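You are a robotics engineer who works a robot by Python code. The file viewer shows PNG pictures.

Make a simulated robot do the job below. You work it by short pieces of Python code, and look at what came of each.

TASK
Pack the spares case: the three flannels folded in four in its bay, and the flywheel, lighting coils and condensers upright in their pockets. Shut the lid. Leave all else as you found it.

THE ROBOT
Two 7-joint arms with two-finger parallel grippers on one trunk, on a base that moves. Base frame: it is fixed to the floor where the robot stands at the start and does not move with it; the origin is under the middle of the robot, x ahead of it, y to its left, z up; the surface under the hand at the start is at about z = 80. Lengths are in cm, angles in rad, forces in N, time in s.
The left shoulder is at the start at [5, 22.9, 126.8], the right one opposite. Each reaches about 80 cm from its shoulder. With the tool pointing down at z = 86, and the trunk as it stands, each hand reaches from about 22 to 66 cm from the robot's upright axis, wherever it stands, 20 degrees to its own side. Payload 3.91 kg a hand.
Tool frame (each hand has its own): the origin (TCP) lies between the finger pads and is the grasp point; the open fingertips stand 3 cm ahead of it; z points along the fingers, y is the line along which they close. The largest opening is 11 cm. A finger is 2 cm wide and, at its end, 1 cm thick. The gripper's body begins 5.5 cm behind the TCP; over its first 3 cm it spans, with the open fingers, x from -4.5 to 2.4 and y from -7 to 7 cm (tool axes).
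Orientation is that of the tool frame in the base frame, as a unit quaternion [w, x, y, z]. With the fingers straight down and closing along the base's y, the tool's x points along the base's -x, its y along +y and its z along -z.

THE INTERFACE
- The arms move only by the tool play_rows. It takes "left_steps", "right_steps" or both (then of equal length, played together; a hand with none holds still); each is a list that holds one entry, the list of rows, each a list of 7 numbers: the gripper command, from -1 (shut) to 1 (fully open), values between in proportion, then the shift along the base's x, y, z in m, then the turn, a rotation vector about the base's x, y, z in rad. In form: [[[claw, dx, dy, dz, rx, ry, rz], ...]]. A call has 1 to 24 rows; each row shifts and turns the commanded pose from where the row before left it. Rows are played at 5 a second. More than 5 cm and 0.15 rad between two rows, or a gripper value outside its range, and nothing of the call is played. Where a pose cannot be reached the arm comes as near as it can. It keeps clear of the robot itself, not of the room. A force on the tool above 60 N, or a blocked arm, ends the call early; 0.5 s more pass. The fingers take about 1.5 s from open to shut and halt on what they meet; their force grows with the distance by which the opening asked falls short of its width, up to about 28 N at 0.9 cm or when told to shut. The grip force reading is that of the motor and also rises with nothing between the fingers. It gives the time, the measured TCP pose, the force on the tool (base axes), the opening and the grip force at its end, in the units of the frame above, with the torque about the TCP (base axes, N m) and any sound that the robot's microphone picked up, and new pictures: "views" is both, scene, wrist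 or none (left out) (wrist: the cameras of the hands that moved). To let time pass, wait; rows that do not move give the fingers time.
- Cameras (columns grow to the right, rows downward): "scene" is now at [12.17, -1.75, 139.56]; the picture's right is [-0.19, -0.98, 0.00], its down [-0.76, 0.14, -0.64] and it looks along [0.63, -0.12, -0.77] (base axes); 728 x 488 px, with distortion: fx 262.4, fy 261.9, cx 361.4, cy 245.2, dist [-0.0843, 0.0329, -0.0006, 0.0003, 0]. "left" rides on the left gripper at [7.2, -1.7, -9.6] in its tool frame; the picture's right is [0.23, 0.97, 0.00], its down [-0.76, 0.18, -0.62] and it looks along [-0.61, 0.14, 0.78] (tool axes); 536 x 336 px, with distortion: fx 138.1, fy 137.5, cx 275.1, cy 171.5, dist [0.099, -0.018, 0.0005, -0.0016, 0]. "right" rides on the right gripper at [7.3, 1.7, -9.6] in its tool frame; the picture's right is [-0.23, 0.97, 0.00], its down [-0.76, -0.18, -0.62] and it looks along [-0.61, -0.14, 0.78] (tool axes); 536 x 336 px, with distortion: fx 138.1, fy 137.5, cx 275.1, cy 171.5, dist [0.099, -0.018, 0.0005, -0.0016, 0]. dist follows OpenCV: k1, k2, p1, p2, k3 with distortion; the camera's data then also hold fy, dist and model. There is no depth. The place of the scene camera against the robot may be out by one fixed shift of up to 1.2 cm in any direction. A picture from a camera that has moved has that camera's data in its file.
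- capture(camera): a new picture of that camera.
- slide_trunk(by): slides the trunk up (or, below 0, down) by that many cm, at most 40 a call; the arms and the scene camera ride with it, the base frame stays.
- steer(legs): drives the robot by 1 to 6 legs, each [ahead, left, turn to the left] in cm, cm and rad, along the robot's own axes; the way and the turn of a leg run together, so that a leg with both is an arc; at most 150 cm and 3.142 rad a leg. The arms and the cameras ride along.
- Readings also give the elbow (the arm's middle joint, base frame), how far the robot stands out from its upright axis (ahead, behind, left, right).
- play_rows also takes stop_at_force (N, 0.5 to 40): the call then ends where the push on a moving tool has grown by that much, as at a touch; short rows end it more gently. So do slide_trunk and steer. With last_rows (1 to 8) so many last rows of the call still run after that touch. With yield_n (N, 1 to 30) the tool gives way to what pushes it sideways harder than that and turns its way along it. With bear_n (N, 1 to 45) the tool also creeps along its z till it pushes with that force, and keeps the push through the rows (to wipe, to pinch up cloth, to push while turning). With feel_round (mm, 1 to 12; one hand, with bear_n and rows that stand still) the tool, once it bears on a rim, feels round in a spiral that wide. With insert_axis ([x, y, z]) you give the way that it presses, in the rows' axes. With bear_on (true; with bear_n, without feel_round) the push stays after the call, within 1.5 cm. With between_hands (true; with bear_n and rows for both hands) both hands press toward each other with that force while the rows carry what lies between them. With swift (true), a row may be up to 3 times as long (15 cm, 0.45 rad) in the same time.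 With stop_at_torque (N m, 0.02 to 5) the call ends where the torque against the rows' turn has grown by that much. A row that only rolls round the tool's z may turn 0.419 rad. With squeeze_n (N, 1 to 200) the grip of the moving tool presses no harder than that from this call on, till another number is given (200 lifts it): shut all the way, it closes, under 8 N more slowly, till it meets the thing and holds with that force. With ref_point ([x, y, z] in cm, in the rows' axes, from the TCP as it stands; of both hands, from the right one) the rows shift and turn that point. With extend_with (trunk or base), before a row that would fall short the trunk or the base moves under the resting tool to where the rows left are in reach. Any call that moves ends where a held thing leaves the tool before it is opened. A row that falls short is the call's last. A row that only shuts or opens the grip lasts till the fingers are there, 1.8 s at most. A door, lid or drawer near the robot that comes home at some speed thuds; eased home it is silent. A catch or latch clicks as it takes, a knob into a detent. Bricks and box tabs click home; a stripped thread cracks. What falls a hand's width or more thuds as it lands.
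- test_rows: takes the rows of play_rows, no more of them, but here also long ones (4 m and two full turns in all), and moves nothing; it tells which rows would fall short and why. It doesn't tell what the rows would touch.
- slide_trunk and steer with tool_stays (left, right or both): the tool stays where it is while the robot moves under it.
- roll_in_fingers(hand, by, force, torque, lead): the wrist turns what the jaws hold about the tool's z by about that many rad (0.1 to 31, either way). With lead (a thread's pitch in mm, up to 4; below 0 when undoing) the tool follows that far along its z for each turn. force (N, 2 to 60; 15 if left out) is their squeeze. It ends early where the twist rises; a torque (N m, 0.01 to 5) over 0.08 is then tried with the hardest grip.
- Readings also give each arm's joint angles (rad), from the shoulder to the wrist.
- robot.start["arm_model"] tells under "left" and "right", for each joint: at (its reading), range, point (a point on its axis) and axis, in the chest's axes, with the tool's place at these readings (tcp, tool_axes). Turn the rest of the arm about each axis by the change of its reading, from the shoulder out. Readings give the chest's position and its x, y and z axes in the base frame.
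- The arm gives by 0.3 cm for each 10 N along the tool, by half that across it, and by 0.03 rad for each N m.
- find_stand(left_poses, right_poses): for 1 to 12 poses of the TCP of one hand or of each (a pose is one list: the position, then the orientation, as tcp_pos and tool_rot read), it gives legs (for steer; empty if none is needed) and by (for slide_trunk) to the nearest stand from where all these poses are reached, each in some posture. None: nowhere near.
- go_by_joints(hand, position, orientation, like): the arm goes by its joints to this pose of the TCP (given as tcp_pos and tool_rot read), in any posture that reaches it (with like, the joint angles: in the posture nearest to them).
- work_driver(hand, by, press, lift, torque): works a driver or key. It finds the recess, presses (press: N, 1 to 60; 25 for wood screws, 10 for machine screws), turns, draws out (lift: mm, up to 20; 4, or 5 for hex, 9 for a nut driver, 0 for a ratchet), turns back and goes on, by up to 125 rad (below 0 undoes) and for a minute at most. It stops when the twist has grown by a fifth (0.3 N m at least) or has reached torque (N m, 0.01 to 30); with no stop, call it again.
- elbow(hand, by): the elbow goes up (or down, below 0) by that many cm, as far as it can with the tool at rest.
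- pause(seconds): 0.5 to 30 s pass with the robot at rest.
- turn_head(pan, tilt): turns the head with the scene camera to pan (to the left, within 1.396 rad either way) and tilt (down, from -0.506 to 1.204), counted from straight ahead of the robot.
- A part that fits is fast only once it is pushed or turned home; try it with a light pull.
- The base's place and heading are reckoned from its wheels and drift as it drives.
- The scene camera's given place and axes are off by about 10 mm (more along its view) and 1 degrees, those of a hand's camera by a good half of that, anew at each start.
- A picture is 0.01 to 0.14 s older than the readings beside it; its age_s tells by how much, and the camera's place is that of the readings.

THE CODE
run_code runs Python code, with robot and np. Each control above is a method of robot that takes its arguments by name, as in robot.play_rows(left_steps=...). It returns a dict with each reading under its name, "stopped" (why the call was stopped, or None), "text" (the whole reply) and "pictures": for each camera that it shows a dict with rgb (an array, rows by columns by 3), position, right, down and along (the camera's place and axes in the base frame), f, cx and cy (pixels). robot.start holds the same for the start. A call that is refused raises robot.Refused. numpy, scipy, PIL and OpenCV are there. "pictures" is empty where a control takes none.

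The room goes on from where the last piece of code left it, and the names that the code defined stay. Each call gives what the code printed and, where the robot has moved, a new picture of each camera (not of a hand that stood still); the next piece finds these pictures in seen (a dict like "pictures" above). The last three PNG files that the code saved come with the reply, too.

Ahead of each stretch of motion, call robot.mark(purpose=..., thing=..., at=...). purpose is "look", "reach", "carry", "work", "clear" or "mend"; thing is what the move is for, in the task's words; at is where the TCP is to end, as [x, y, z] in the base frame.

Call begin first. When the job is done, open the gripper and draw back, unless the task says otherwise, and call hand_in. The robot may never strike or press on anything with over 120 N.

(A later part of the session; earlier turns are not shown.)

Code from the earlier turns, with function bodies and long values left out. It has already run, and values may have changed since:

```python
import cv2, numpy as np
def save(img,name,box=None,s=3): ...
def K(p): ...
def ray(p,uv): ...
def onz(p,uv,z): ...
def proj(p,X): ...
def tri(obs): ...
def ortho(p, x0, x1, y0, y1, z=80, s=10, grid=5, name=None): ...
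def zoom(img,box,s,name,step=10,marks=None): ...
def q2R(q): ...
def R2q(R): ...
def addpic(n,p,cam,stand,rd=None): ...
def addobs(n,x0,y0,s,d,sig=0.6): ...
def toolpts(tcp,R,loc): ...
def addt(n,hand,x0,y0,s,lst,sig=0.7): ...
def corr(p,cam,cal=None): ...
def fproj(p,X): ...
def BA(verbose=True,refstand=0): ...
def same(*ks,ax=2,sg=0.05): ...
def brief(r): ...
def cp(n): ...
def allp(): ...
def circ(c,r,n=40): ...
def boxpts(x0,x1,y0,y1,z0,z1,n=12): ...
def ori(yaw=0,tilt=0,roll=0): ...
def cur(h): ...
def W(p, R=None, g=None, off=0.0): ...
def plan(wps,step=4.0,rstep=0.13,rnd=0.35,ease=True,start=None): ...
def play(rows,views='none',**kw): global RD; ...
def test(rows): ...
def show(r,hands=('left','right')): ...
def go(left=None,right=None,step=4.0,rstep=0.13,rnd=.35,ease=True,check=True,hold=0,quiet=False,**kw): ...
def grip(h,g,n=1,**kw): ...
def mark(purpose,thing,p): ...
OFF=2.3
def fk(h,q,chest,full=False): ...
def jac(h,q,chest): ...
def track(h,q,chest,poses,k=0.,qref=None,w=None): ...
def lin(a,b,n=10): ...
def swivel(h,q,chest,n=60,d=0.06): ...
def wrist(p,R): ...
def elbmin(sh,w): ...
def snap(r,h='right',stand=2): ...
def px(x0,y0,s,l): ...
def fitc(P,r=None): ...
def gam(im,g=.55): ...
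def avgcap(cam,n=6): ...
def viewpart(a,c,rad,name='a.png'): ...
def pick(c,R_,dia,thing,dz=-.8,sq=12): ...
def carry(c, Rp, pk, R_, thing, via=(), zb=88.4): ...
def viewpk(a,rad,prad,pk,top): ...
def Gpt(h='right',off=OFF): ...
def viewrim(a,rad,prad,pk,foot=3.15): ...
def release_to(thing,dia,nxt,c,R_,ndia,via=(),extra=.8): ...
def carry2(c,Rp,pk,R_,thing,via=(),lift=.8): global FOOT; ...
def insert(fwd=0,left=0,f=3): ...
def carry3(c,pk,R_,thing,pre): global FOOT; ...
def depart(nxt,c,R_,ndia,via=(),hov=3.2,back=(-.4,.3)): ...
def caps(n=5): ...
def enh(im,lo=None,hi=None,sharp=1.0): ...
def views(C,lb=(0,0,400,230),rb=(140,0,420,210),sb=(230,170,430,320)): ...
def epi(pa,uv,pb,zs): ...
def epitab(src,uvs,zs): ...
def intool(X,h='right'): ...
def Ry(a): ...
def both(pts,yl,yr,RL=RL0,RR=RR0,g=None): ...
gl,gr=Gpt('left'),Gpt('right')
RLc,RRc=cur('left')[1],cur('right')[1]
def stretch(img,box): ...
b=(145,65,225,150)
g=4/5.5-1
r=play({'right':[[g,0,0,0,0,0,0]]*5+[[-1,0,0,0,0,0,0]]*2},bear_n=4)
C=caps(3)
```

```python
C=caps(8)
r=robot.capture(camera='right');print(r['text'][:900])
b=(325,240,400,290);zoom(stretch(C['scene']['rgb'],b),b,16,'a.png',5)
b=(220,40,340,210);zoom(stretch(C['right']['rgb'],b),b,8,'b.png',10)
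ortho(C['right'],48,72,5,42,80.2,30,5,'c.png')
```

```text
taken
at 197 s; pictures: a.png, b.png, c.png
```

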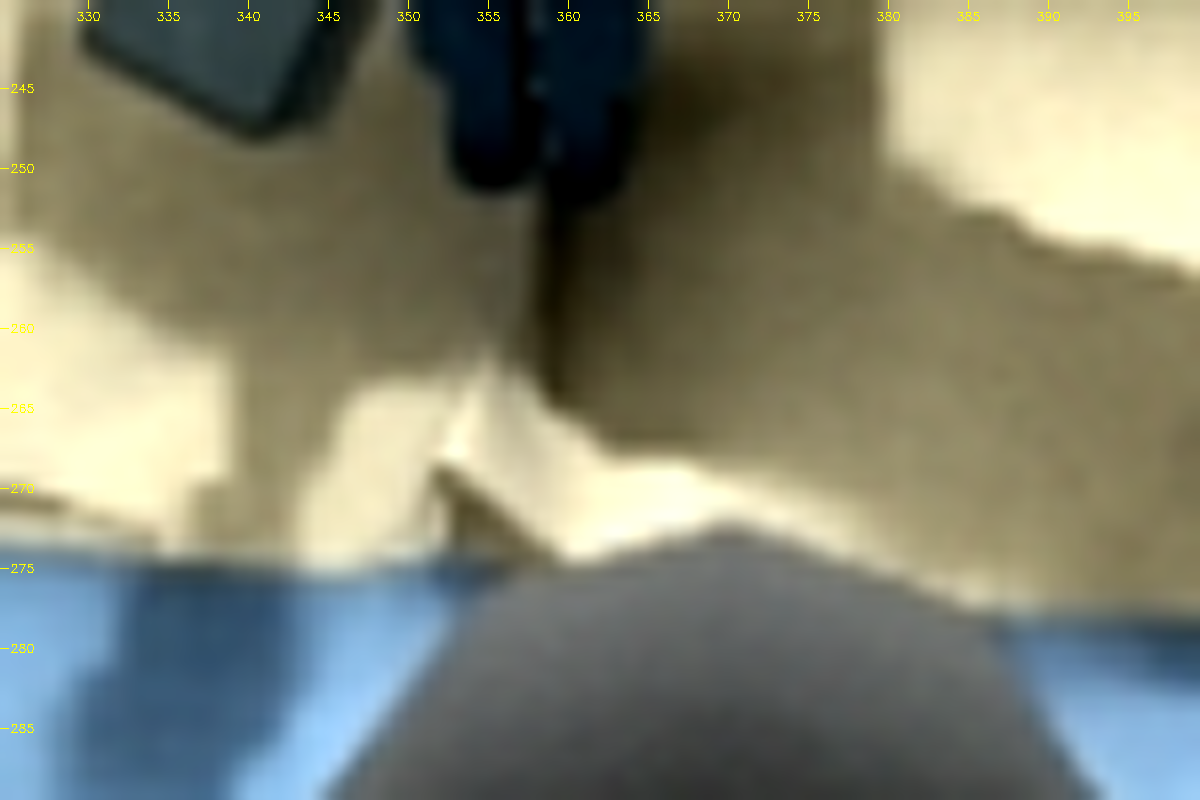

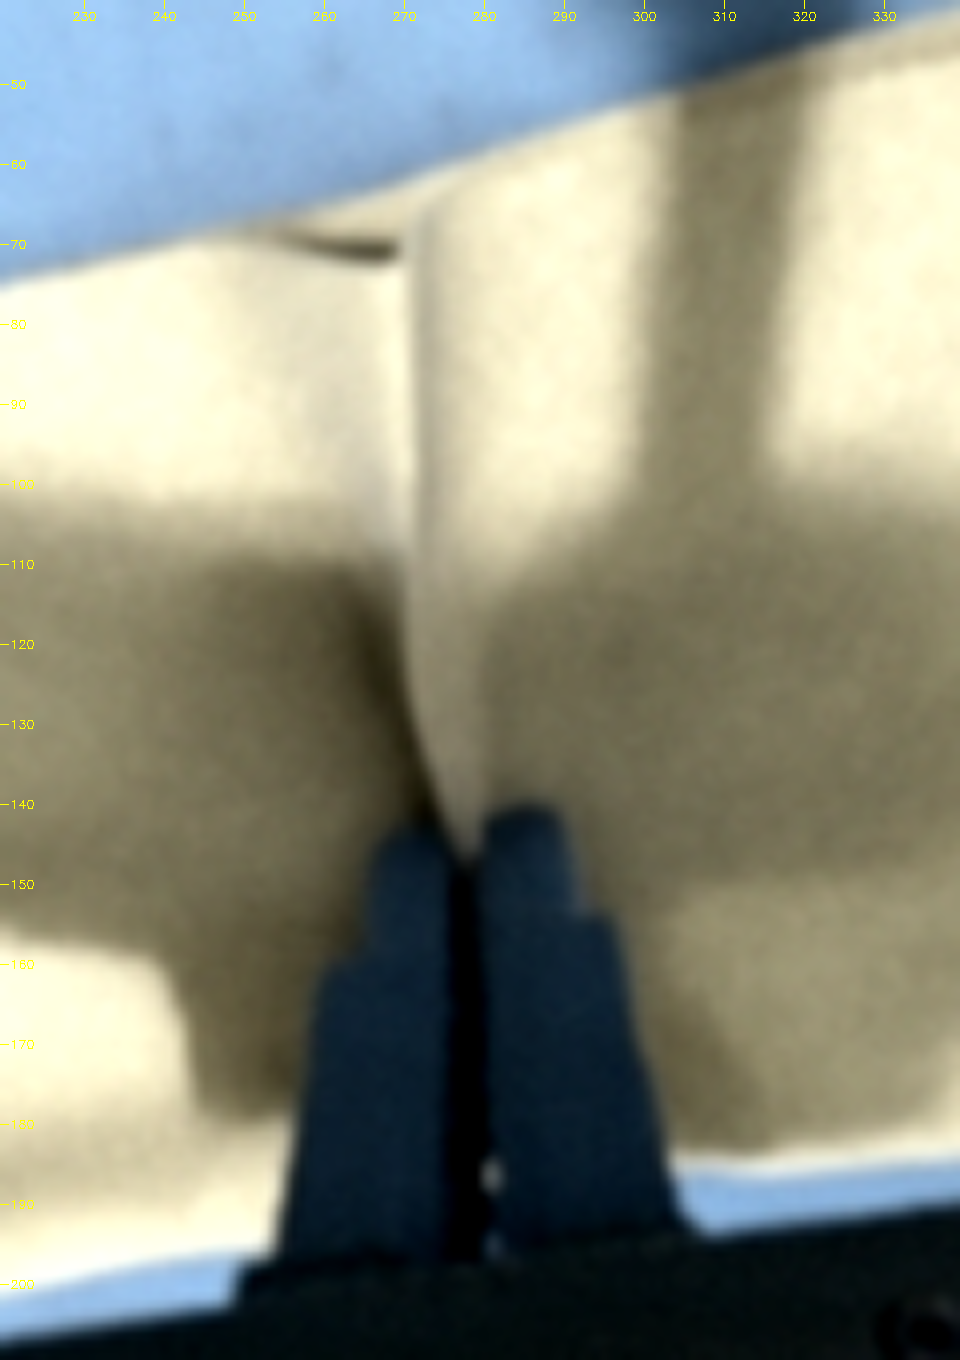

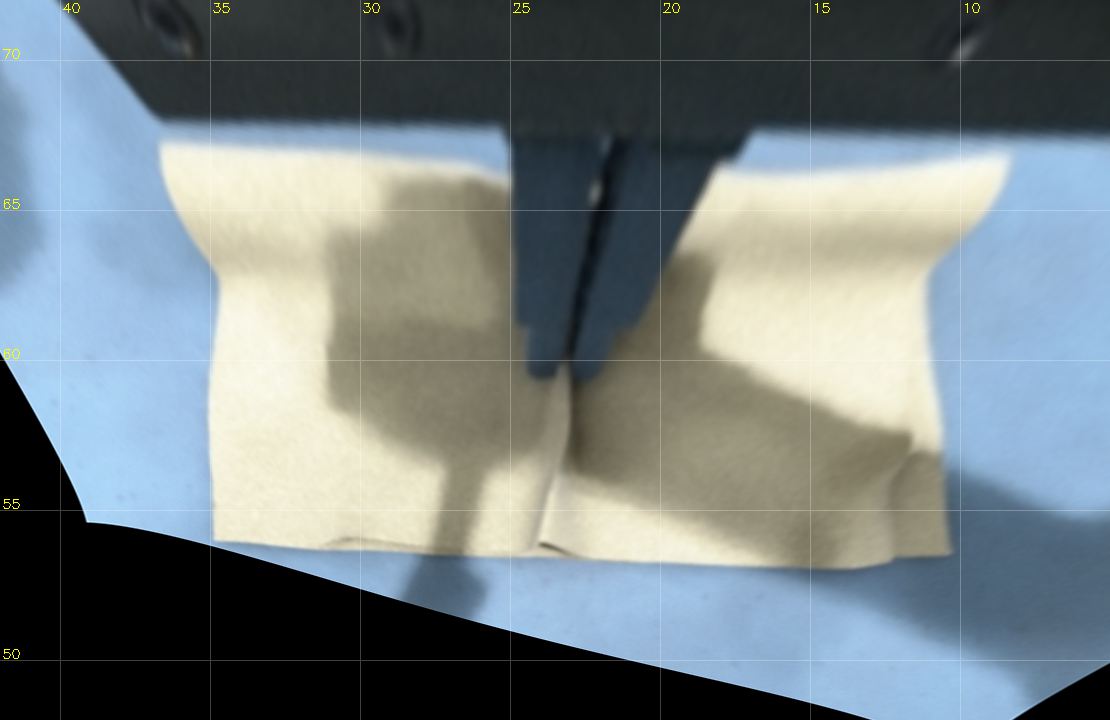

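```python
mark('mend','cream flannel',(60.2,23.2,83.4))
r=play({'right':[[3.2/5.5-1,0,0,0,0,0,0]]*2},bear_n=3);show(r,['right'])
print(ori(0,0,5).apply([0,0,1]),ori(0,0,5).apply([0,1,0]))
wl=[W((68,42,90.5),ori(0,22),3,OFF),W((63,28,90),ori(0,8,2),4,OFF),W((59.8,12.0,85),ori(-1.5,0,4.7),4.5,OFF)]
wr=[W((60.2,21.5,86),ori(-1.5,0),3.2,OFF),W((60,6,91),ori(0,0),3.6,OFF),W((58,-9,93),ori(0,0),4,OFF)]
mark('reach','cream flannel',(59.8,12,87.3))
r=go(left=wl,right=wr,step=[2,3.5,3.5],hold=1)
C=caps(4)
ortho(C['left'],48,72,0,40,80.2,30,5,'a.png');ortho(C['scene'],48,72,0,40,80.2,30,5,'b.png')
zoom(enh(C['left']['rgb'],sharp=.5),(180,30,400,200),6,'c.png',20)
```

```text
t 197.7 stopped None
  right [60.19, 23.23, 83.4] [0.002, 0.013, 1.0, -0.003] F [0.5, -1.4, 3.2] gap 3.21 g 0.0 elb [46.78, -3.49, 100.02] q [ 0.98  0.08 -1.24  1.38  0.93 -1.69  1.19]
   right joints allow a turn about the tool's z of: [2.269, -4.363] | stands out: [55.0, 30.0, 51.0, 30.0] | chest position: [15.62, 19.87, 116.75] | stops so far: 1
[ 0.     0.087 -0.996] [0.    0.996 0.087]
t 200.9 stopped None
  left [59.73, 11.84, 87.3] [0.0, 0.014, 0.999, 0.043] F [0.4, 0.1, 1.0] gap 4.35 g 0.1 elb [51.21, 37.2, 116.4] q [ 1.58 -0.12 -1.95  1.24 -1.45  1.3  -1.83]
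  right [57.92, -9.05, 95.2] [-0.002, -0.001, 1.0, 0.003] F [0.1, -0.7, 0.4] gap 3.84 g 0.1 elb [35.9, -29.11, 109.81] q [ 1.08  1.05 -1.05  1.93  1.38 -1.73  0.8 ]
   left joints allow a turn about the tool's z of: [1.047, -5.061] | right joints allow a turn about the tool's z of: [2.269, -3.84] | stands out: [48.0, 30.0, 30.0, 56.0] | chest position: [15.62, 19.9, 116.88] | stops so far: 1
at 201 s; pictures: scene, right, left, a.png, b.png, c.png
```

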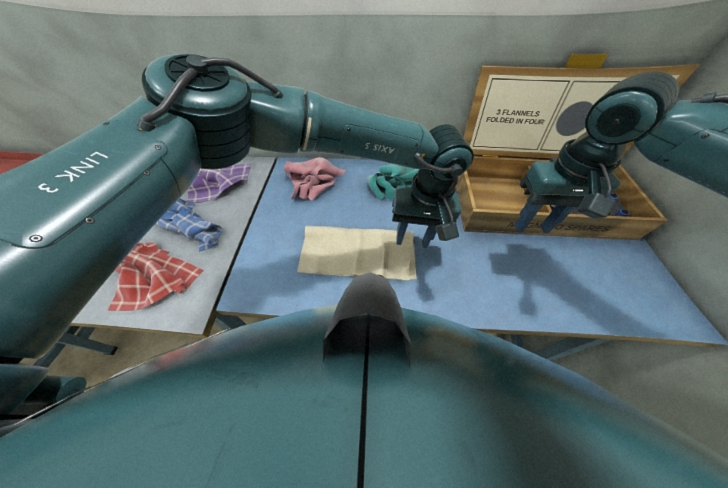

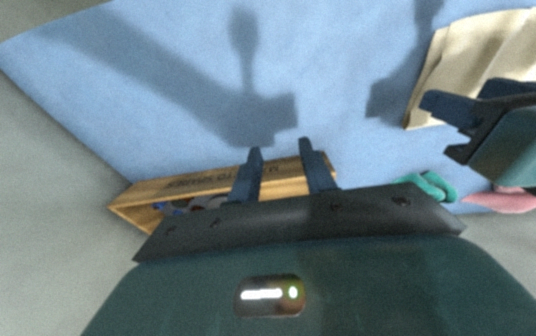

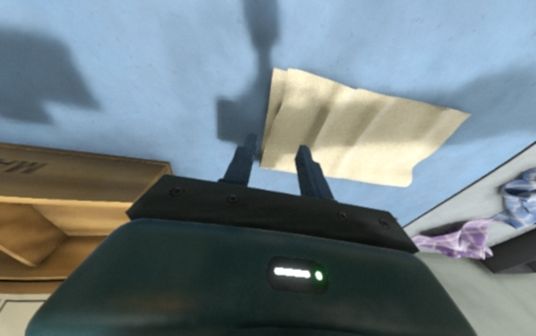

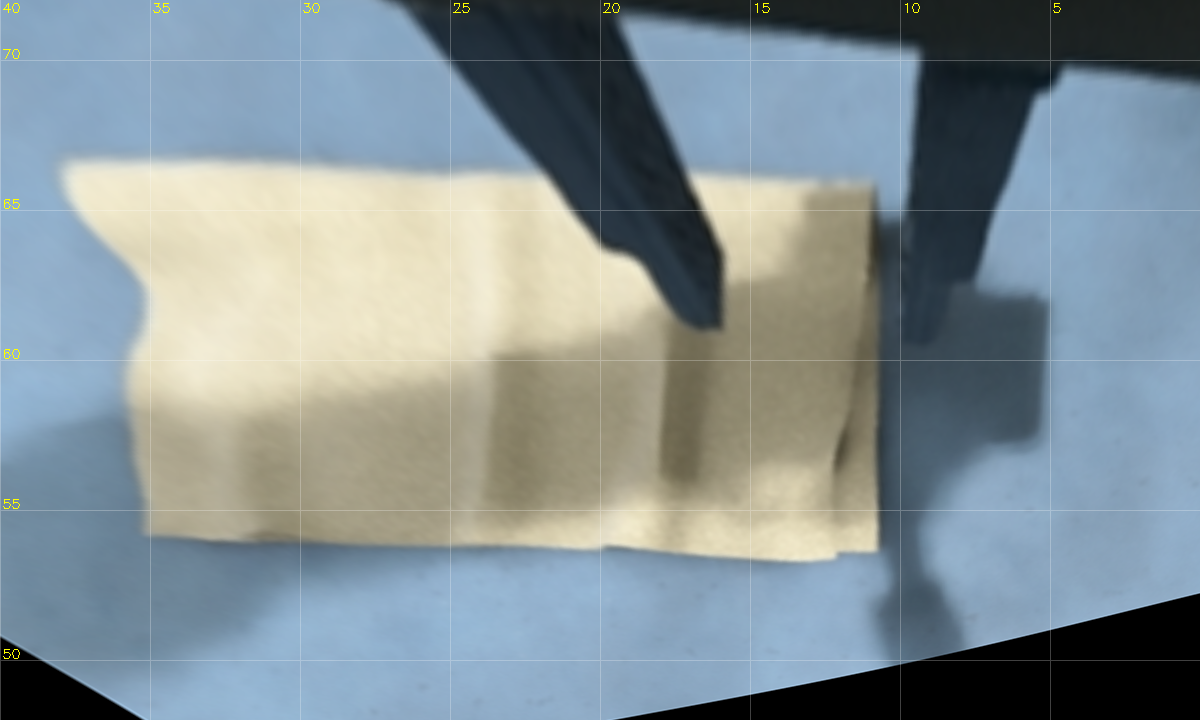

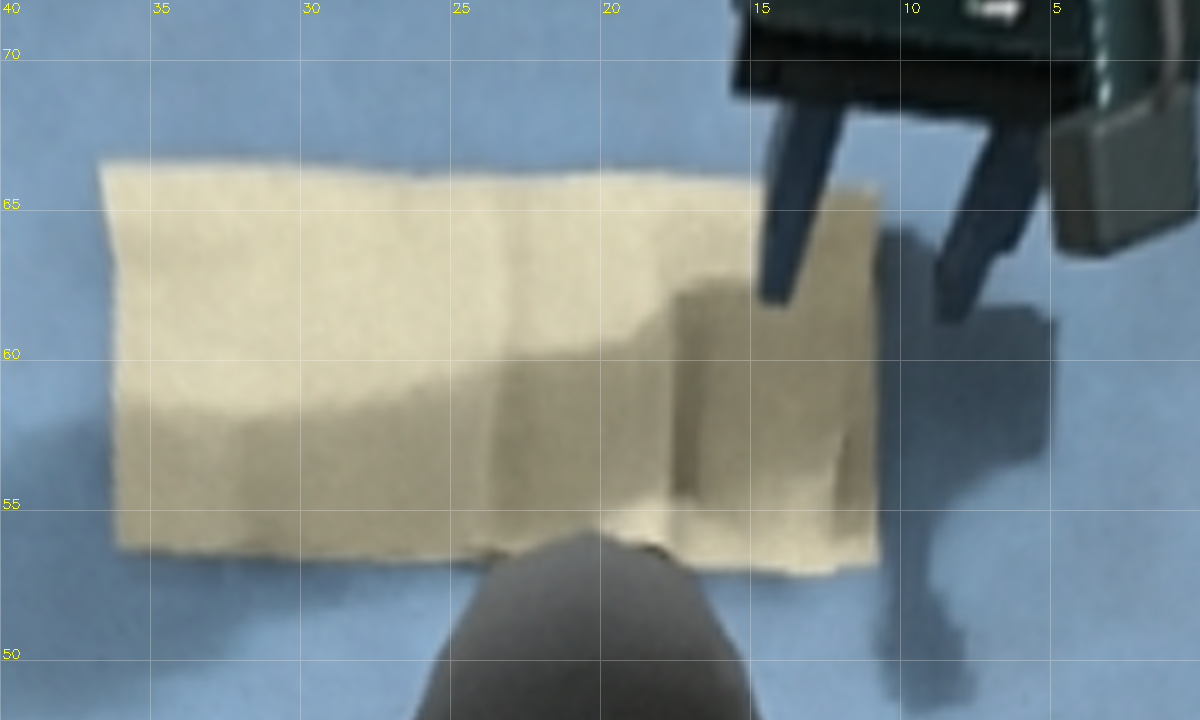

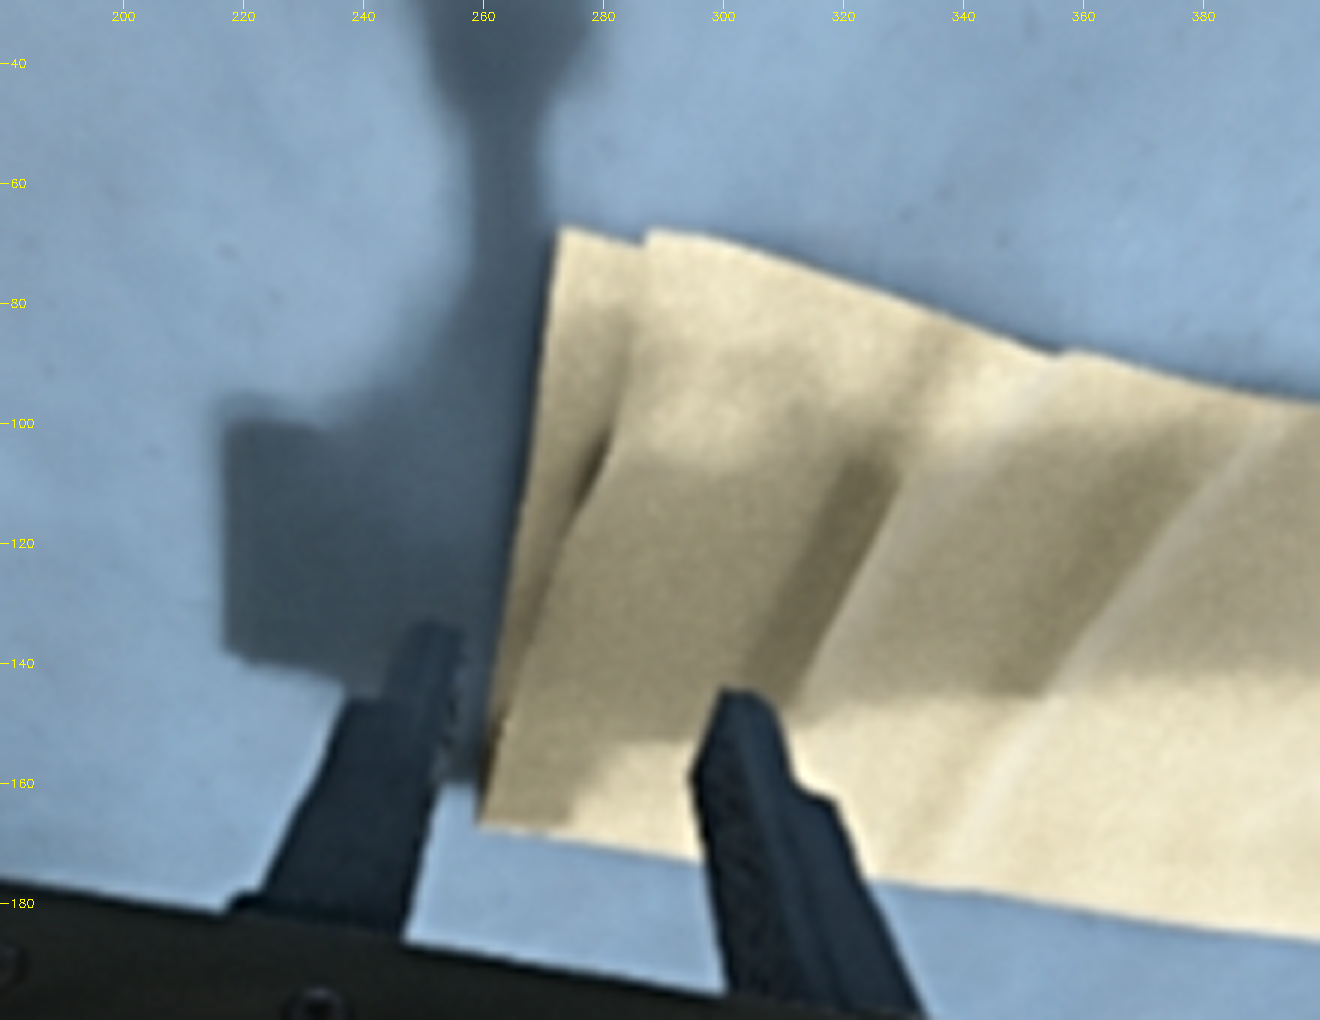

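```python
def sweep_pose(PB,g,th,yaw,sgn):
    # PB: inner corner of the finger that rests on the cloth; sgn=+1: that finger is on the tool's +y side
    R=ori(yaw,0,sgn*th)
    return np.array(PB)-sgn*R.apply([0,g/2,0])-R.apply([0,0,3]),R
def sweep(h,PB,yaw=0,sgn=1,g0=4.5,dh=.45,F=8,thmax=10,settle=5):
    th=lambda g:min(thmax,np.degrees(np.arcsin(min(1,dh/(g+1)))))
    p,R=sweep_pose(PB,g0,th(g0),yaw,sgn)
    go(**{h:[W(p,R,g0)]},step=1.5,quiet=True)
    rows=[[g0/5.5-1,0,0,0,0,0,0]]*settle
    n=int(round((g0-.6)/.5))
    for g in np.linspace(g0,.6,n+1)[1:]:
        p2,R2=sweep_pose(PB,g,th(g),yaw,sgn)
        rows.append([g/5.5-1,*map(float,(p2-p)/100),*map(float,(R2*R.inv()).as_rotvec())]);p,R=p2,R2
    rows+=[[-1,0,0,0,0,0,0]]*3
    r=play({h:rows},bear_n=F);show(r,[h]);return r
mark('reach','cream flannel',(59.3,14,83.3))
r=sweep('left',(59.3,14.6,80.55),yaw=0)
C=caps(4)
ortho(C['left'],48,72,0,40,80.2,30,5,'a.png');zoom(enh(C['scene']['rgb'],sharp=.5),(340,200,440,300),10,'b.png',10)
zoom(enh(C['left']['rgb'],sharp=.5),(200,30,380,200),7,'c.png',20)
```

```text
t 210.4 stopped None
  left [59.4, 13.74, 82.92] [0.002, 0.003, 0.996, 0.084] F [-0.3, -1.2, 7.3] gap 0.85 g 4.7 elb [51.0, 36.5, 114.2] q [ 1.51 -0.14 -2.03  1.2  -1.5   1.3  -1.8 ]
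   left joints allow a turn about the tool's z of: [1.047, -4.887] | stands out: [48.0, 30.0, 30.0, 56.0] | chest position: [15.58, 19.89, 116.88] | stops so far: 1
at 210 s; pictures: scene, left, a.png, b.png, c.png
```

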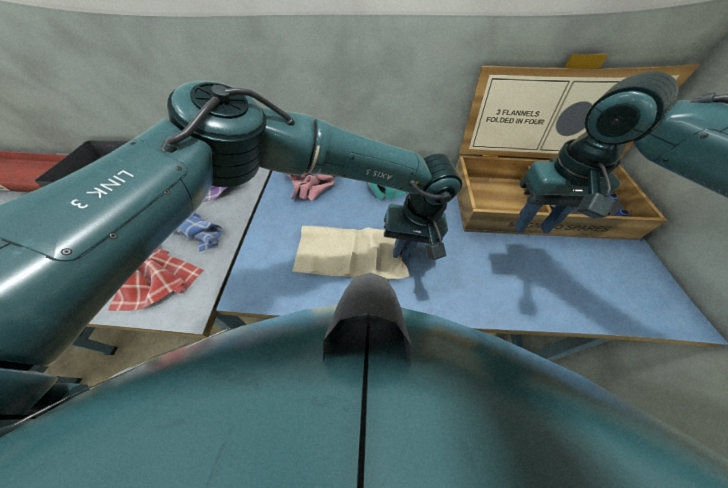

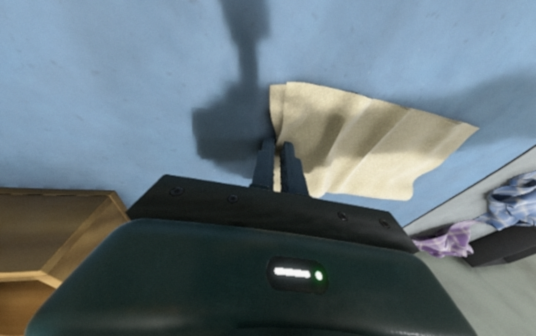

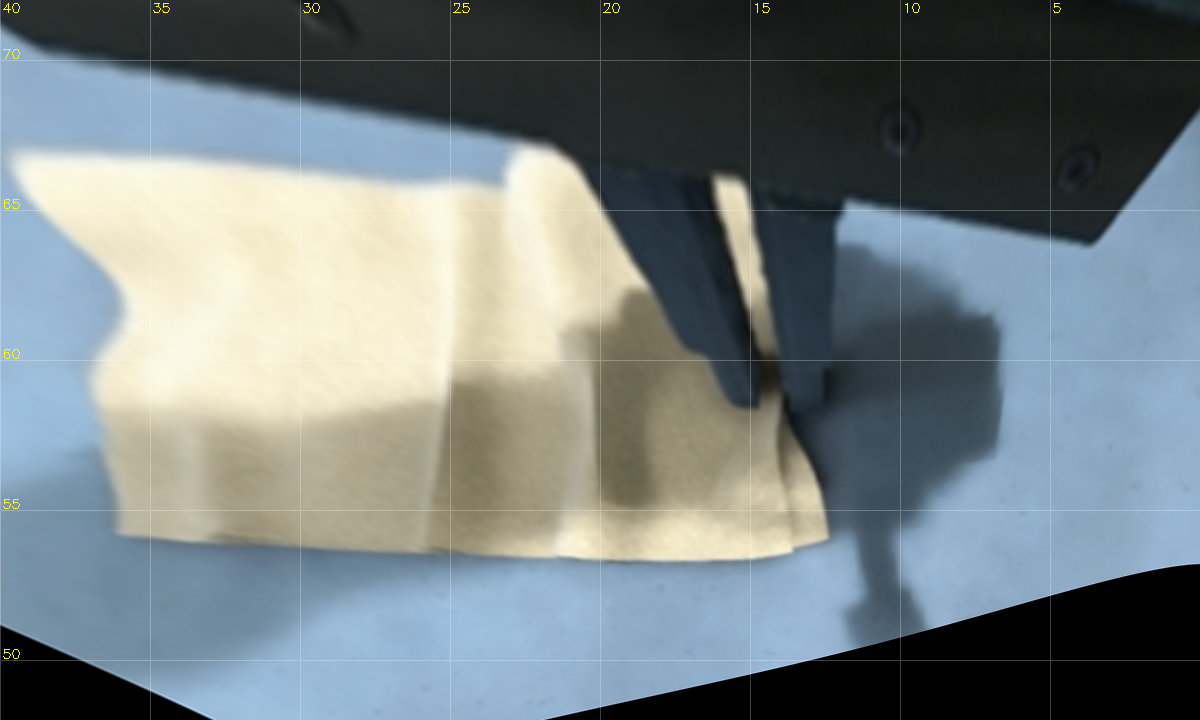

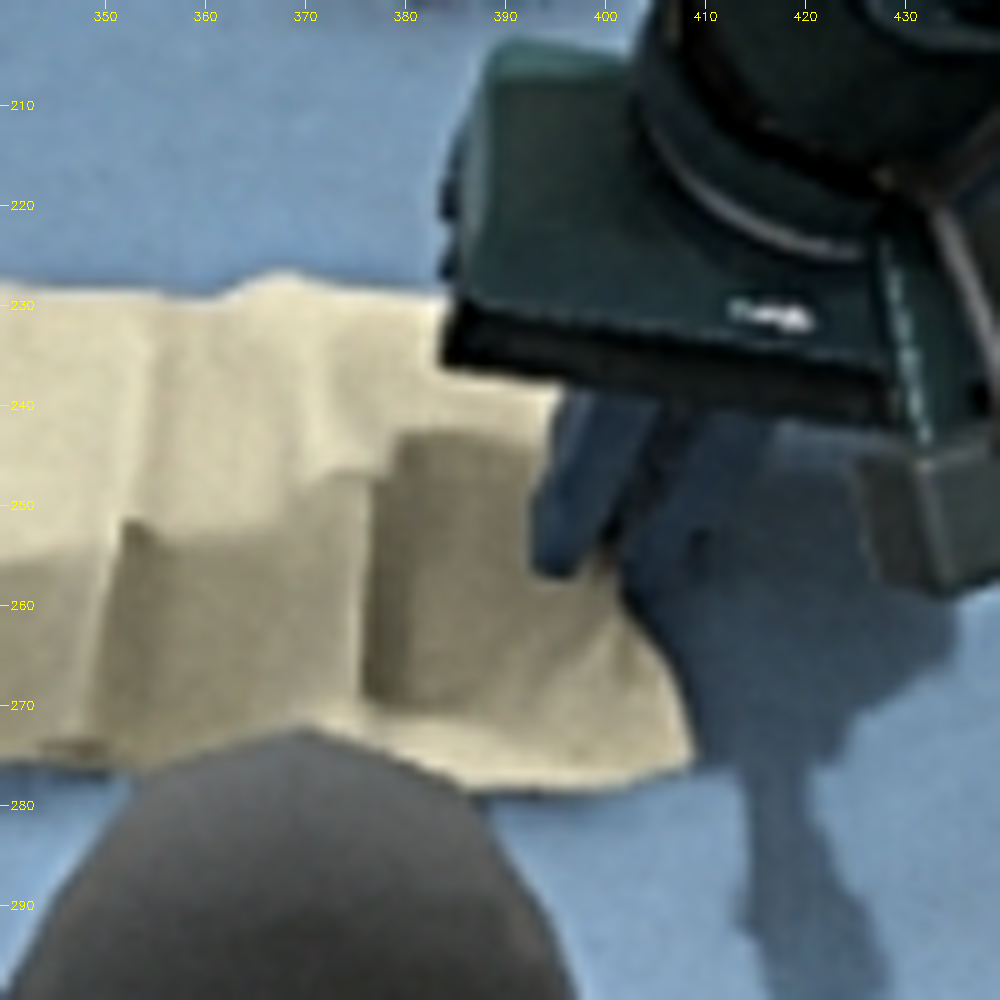

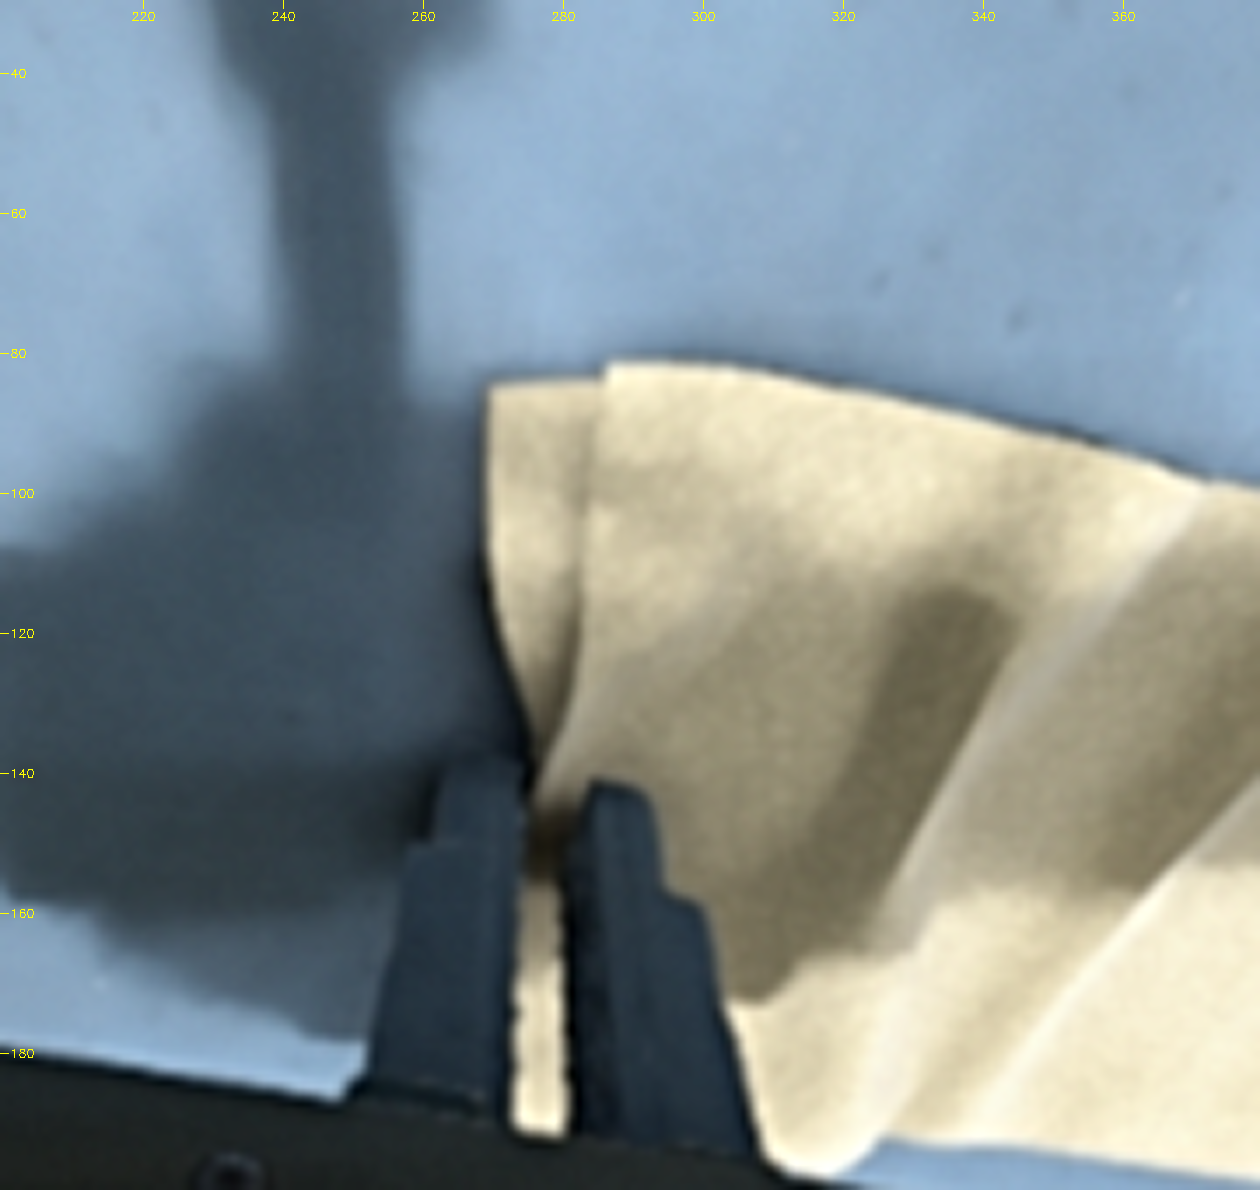

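```python
r=robot.pause(seconds=0.5);RD=r;show(r,['left'])
C=caps(6)
b=(245,100,315,190);zoom(stretch(C['left']['rgb'],b),b,13,'a.png',10)
b=(380,235,425,285);zoom(stretch(C['scene']['rgb'],b),b,20,'b.png',5)
b=(380,10,536,160);zoom(gam(C['right']['rgb']) if False else stretch(C['right']['rgb'],b),b,8,'c.png',10)
```

```text
t 210.9 stopped None
  left [59.4, 13.74, 82.92] [0.002, 0.003, 0.996, 0.084] F [-0.3, -1.2, 7.4] gap 0.85 g 4.6 elb [51.0, 36.5, 114.2] q [ 1.51 -0.14 -2.03  1.2  -1.5   1.3  -1.8 ]
   stands out: [48.0, 30.0, 30.0, 56.0] | chest position: [15.58, 19.89, 116.88] | stops so far: 1
at 211 s; pictures: scene, a.png, b.png, c.png
```

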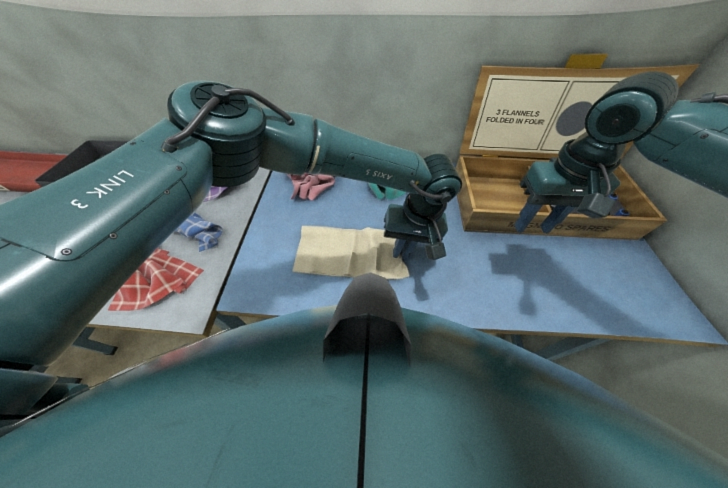

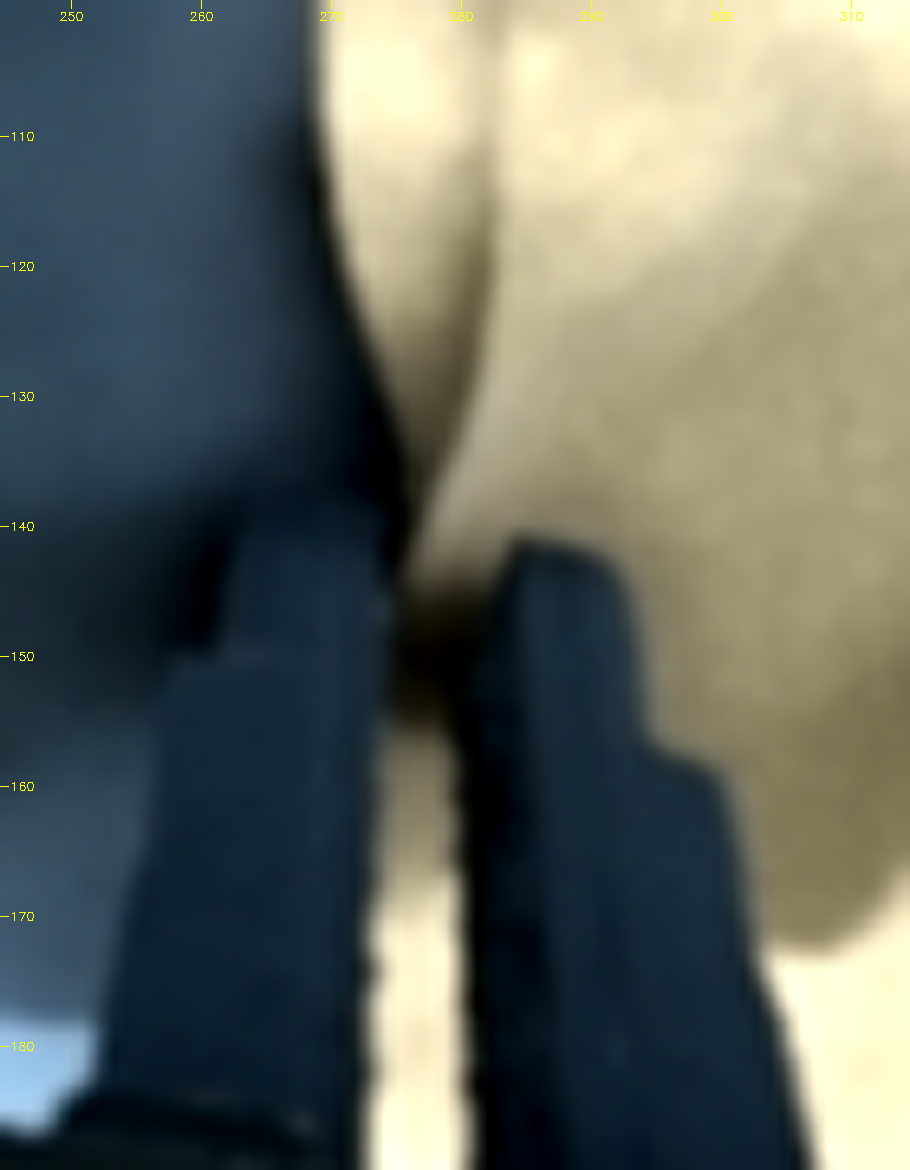

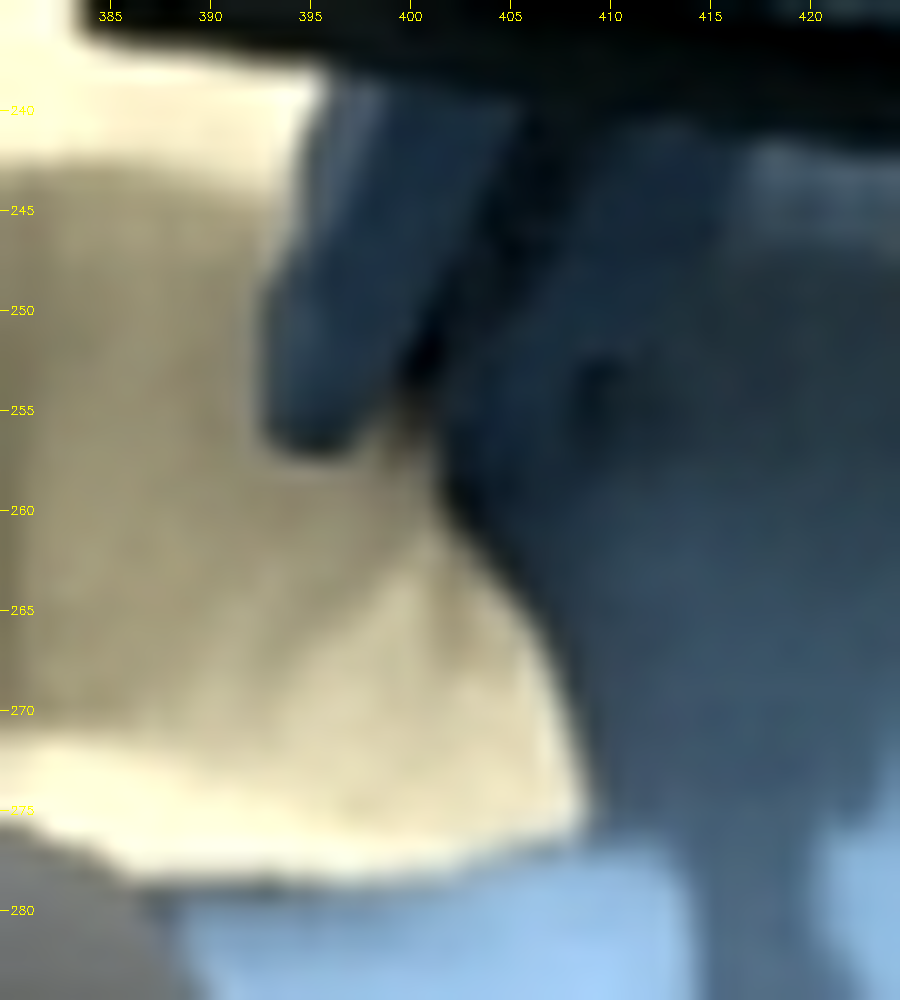

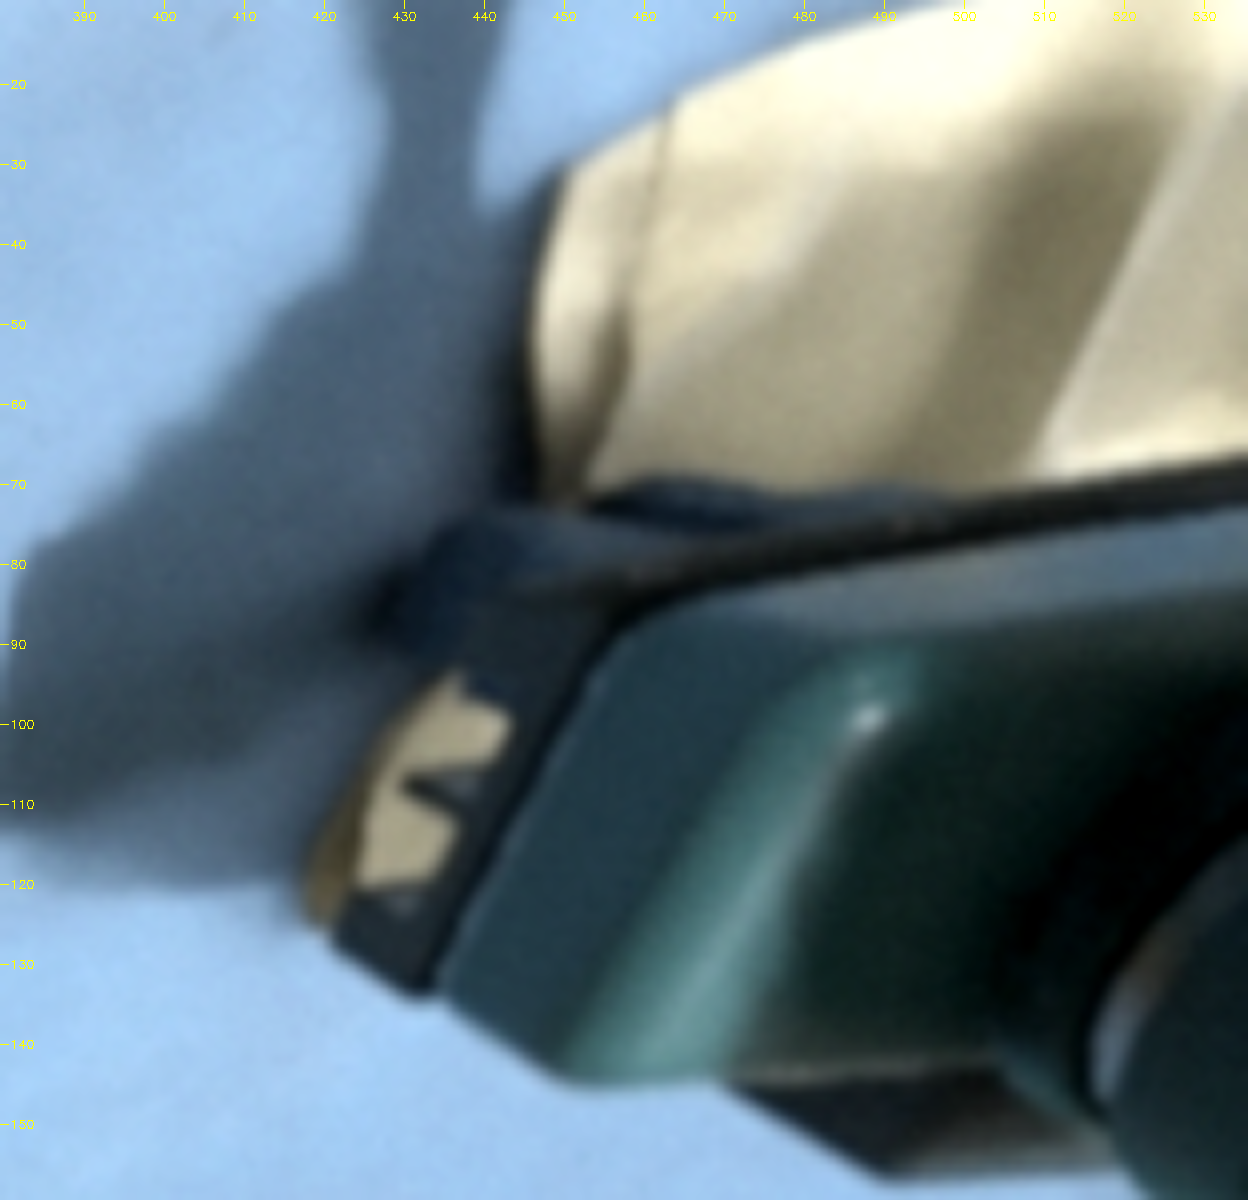

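```python
mark('mend','cream flannel',(59.4,16.3,83))
p,R=cur('left');g=.85
PA=p+R.apply([0,-g/2-.5,3])
rows=[]
def add(p2,R2,g):
    global p,R
    rows.append([g/5.5-1,*map(float,(p2-p)/100),*map(float,(R2*R.inv()).as_rotvec())]);p,R=p2,R2
for g,th,dz in [(1.7,8,.04),(2.6,6,.08),(3.5,4,.1),(3.5,1.8,.1),(3.5,1.8,.1)]:
    R2=ori(0,0,th);add(PA+[0,0,dz]-R2.apply([0,-g/2-.5,3]),R2,g)
PB=p+R.apply([0,g/2,3]);print(PA,PB)
for g,th in [(3.0,2),(2.5,2.2),(2.0,2.5),(1.5,3),(1.0,3.5),(0,4)]:
    add(*sweep_pose(PB,max(g,.4),th,0,1),g)
rows+=[[-1,0,0,0,0,0,0]]*2
r=play({'left':rows});show(r,['left'])
C=caps(6)
b=(225,70,345,190);zoom(stretch(C['left']['rgb'],b),b,9,'a.png',10)
b=(340,215,425,285);zoom(stretch(C['scene']['rgb'],b),b,14,'b.png',5)
ortho(C['left'],48,72,0,40,80.2,30,5,'c.png')
```

```text
[59.408 13.33  79.807] [59.408 17.329 80.033]
t 213.6 stopped None
  left [59.35, 16.9, 82.85] [-0.001, -0.002, 0.999, 0.034] F [0.4, -0.6, 5.6] gap 0.62 g 17.1 elb [51.6, 41.6, 114.69] q [ 1.53  0.02 -2.02  1.38 -1.54  1.19 -1.78]
   left joints allow a turn about the tool's z of: [1.222, -4.712] | stands out: [48.0, 30.0, 30.0, 56.0] | chest position: [15.59, 19.88, 116.88] | stops so far: 1
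at 214 s; pictures: scene, left, a.png, b.png, c.png
```

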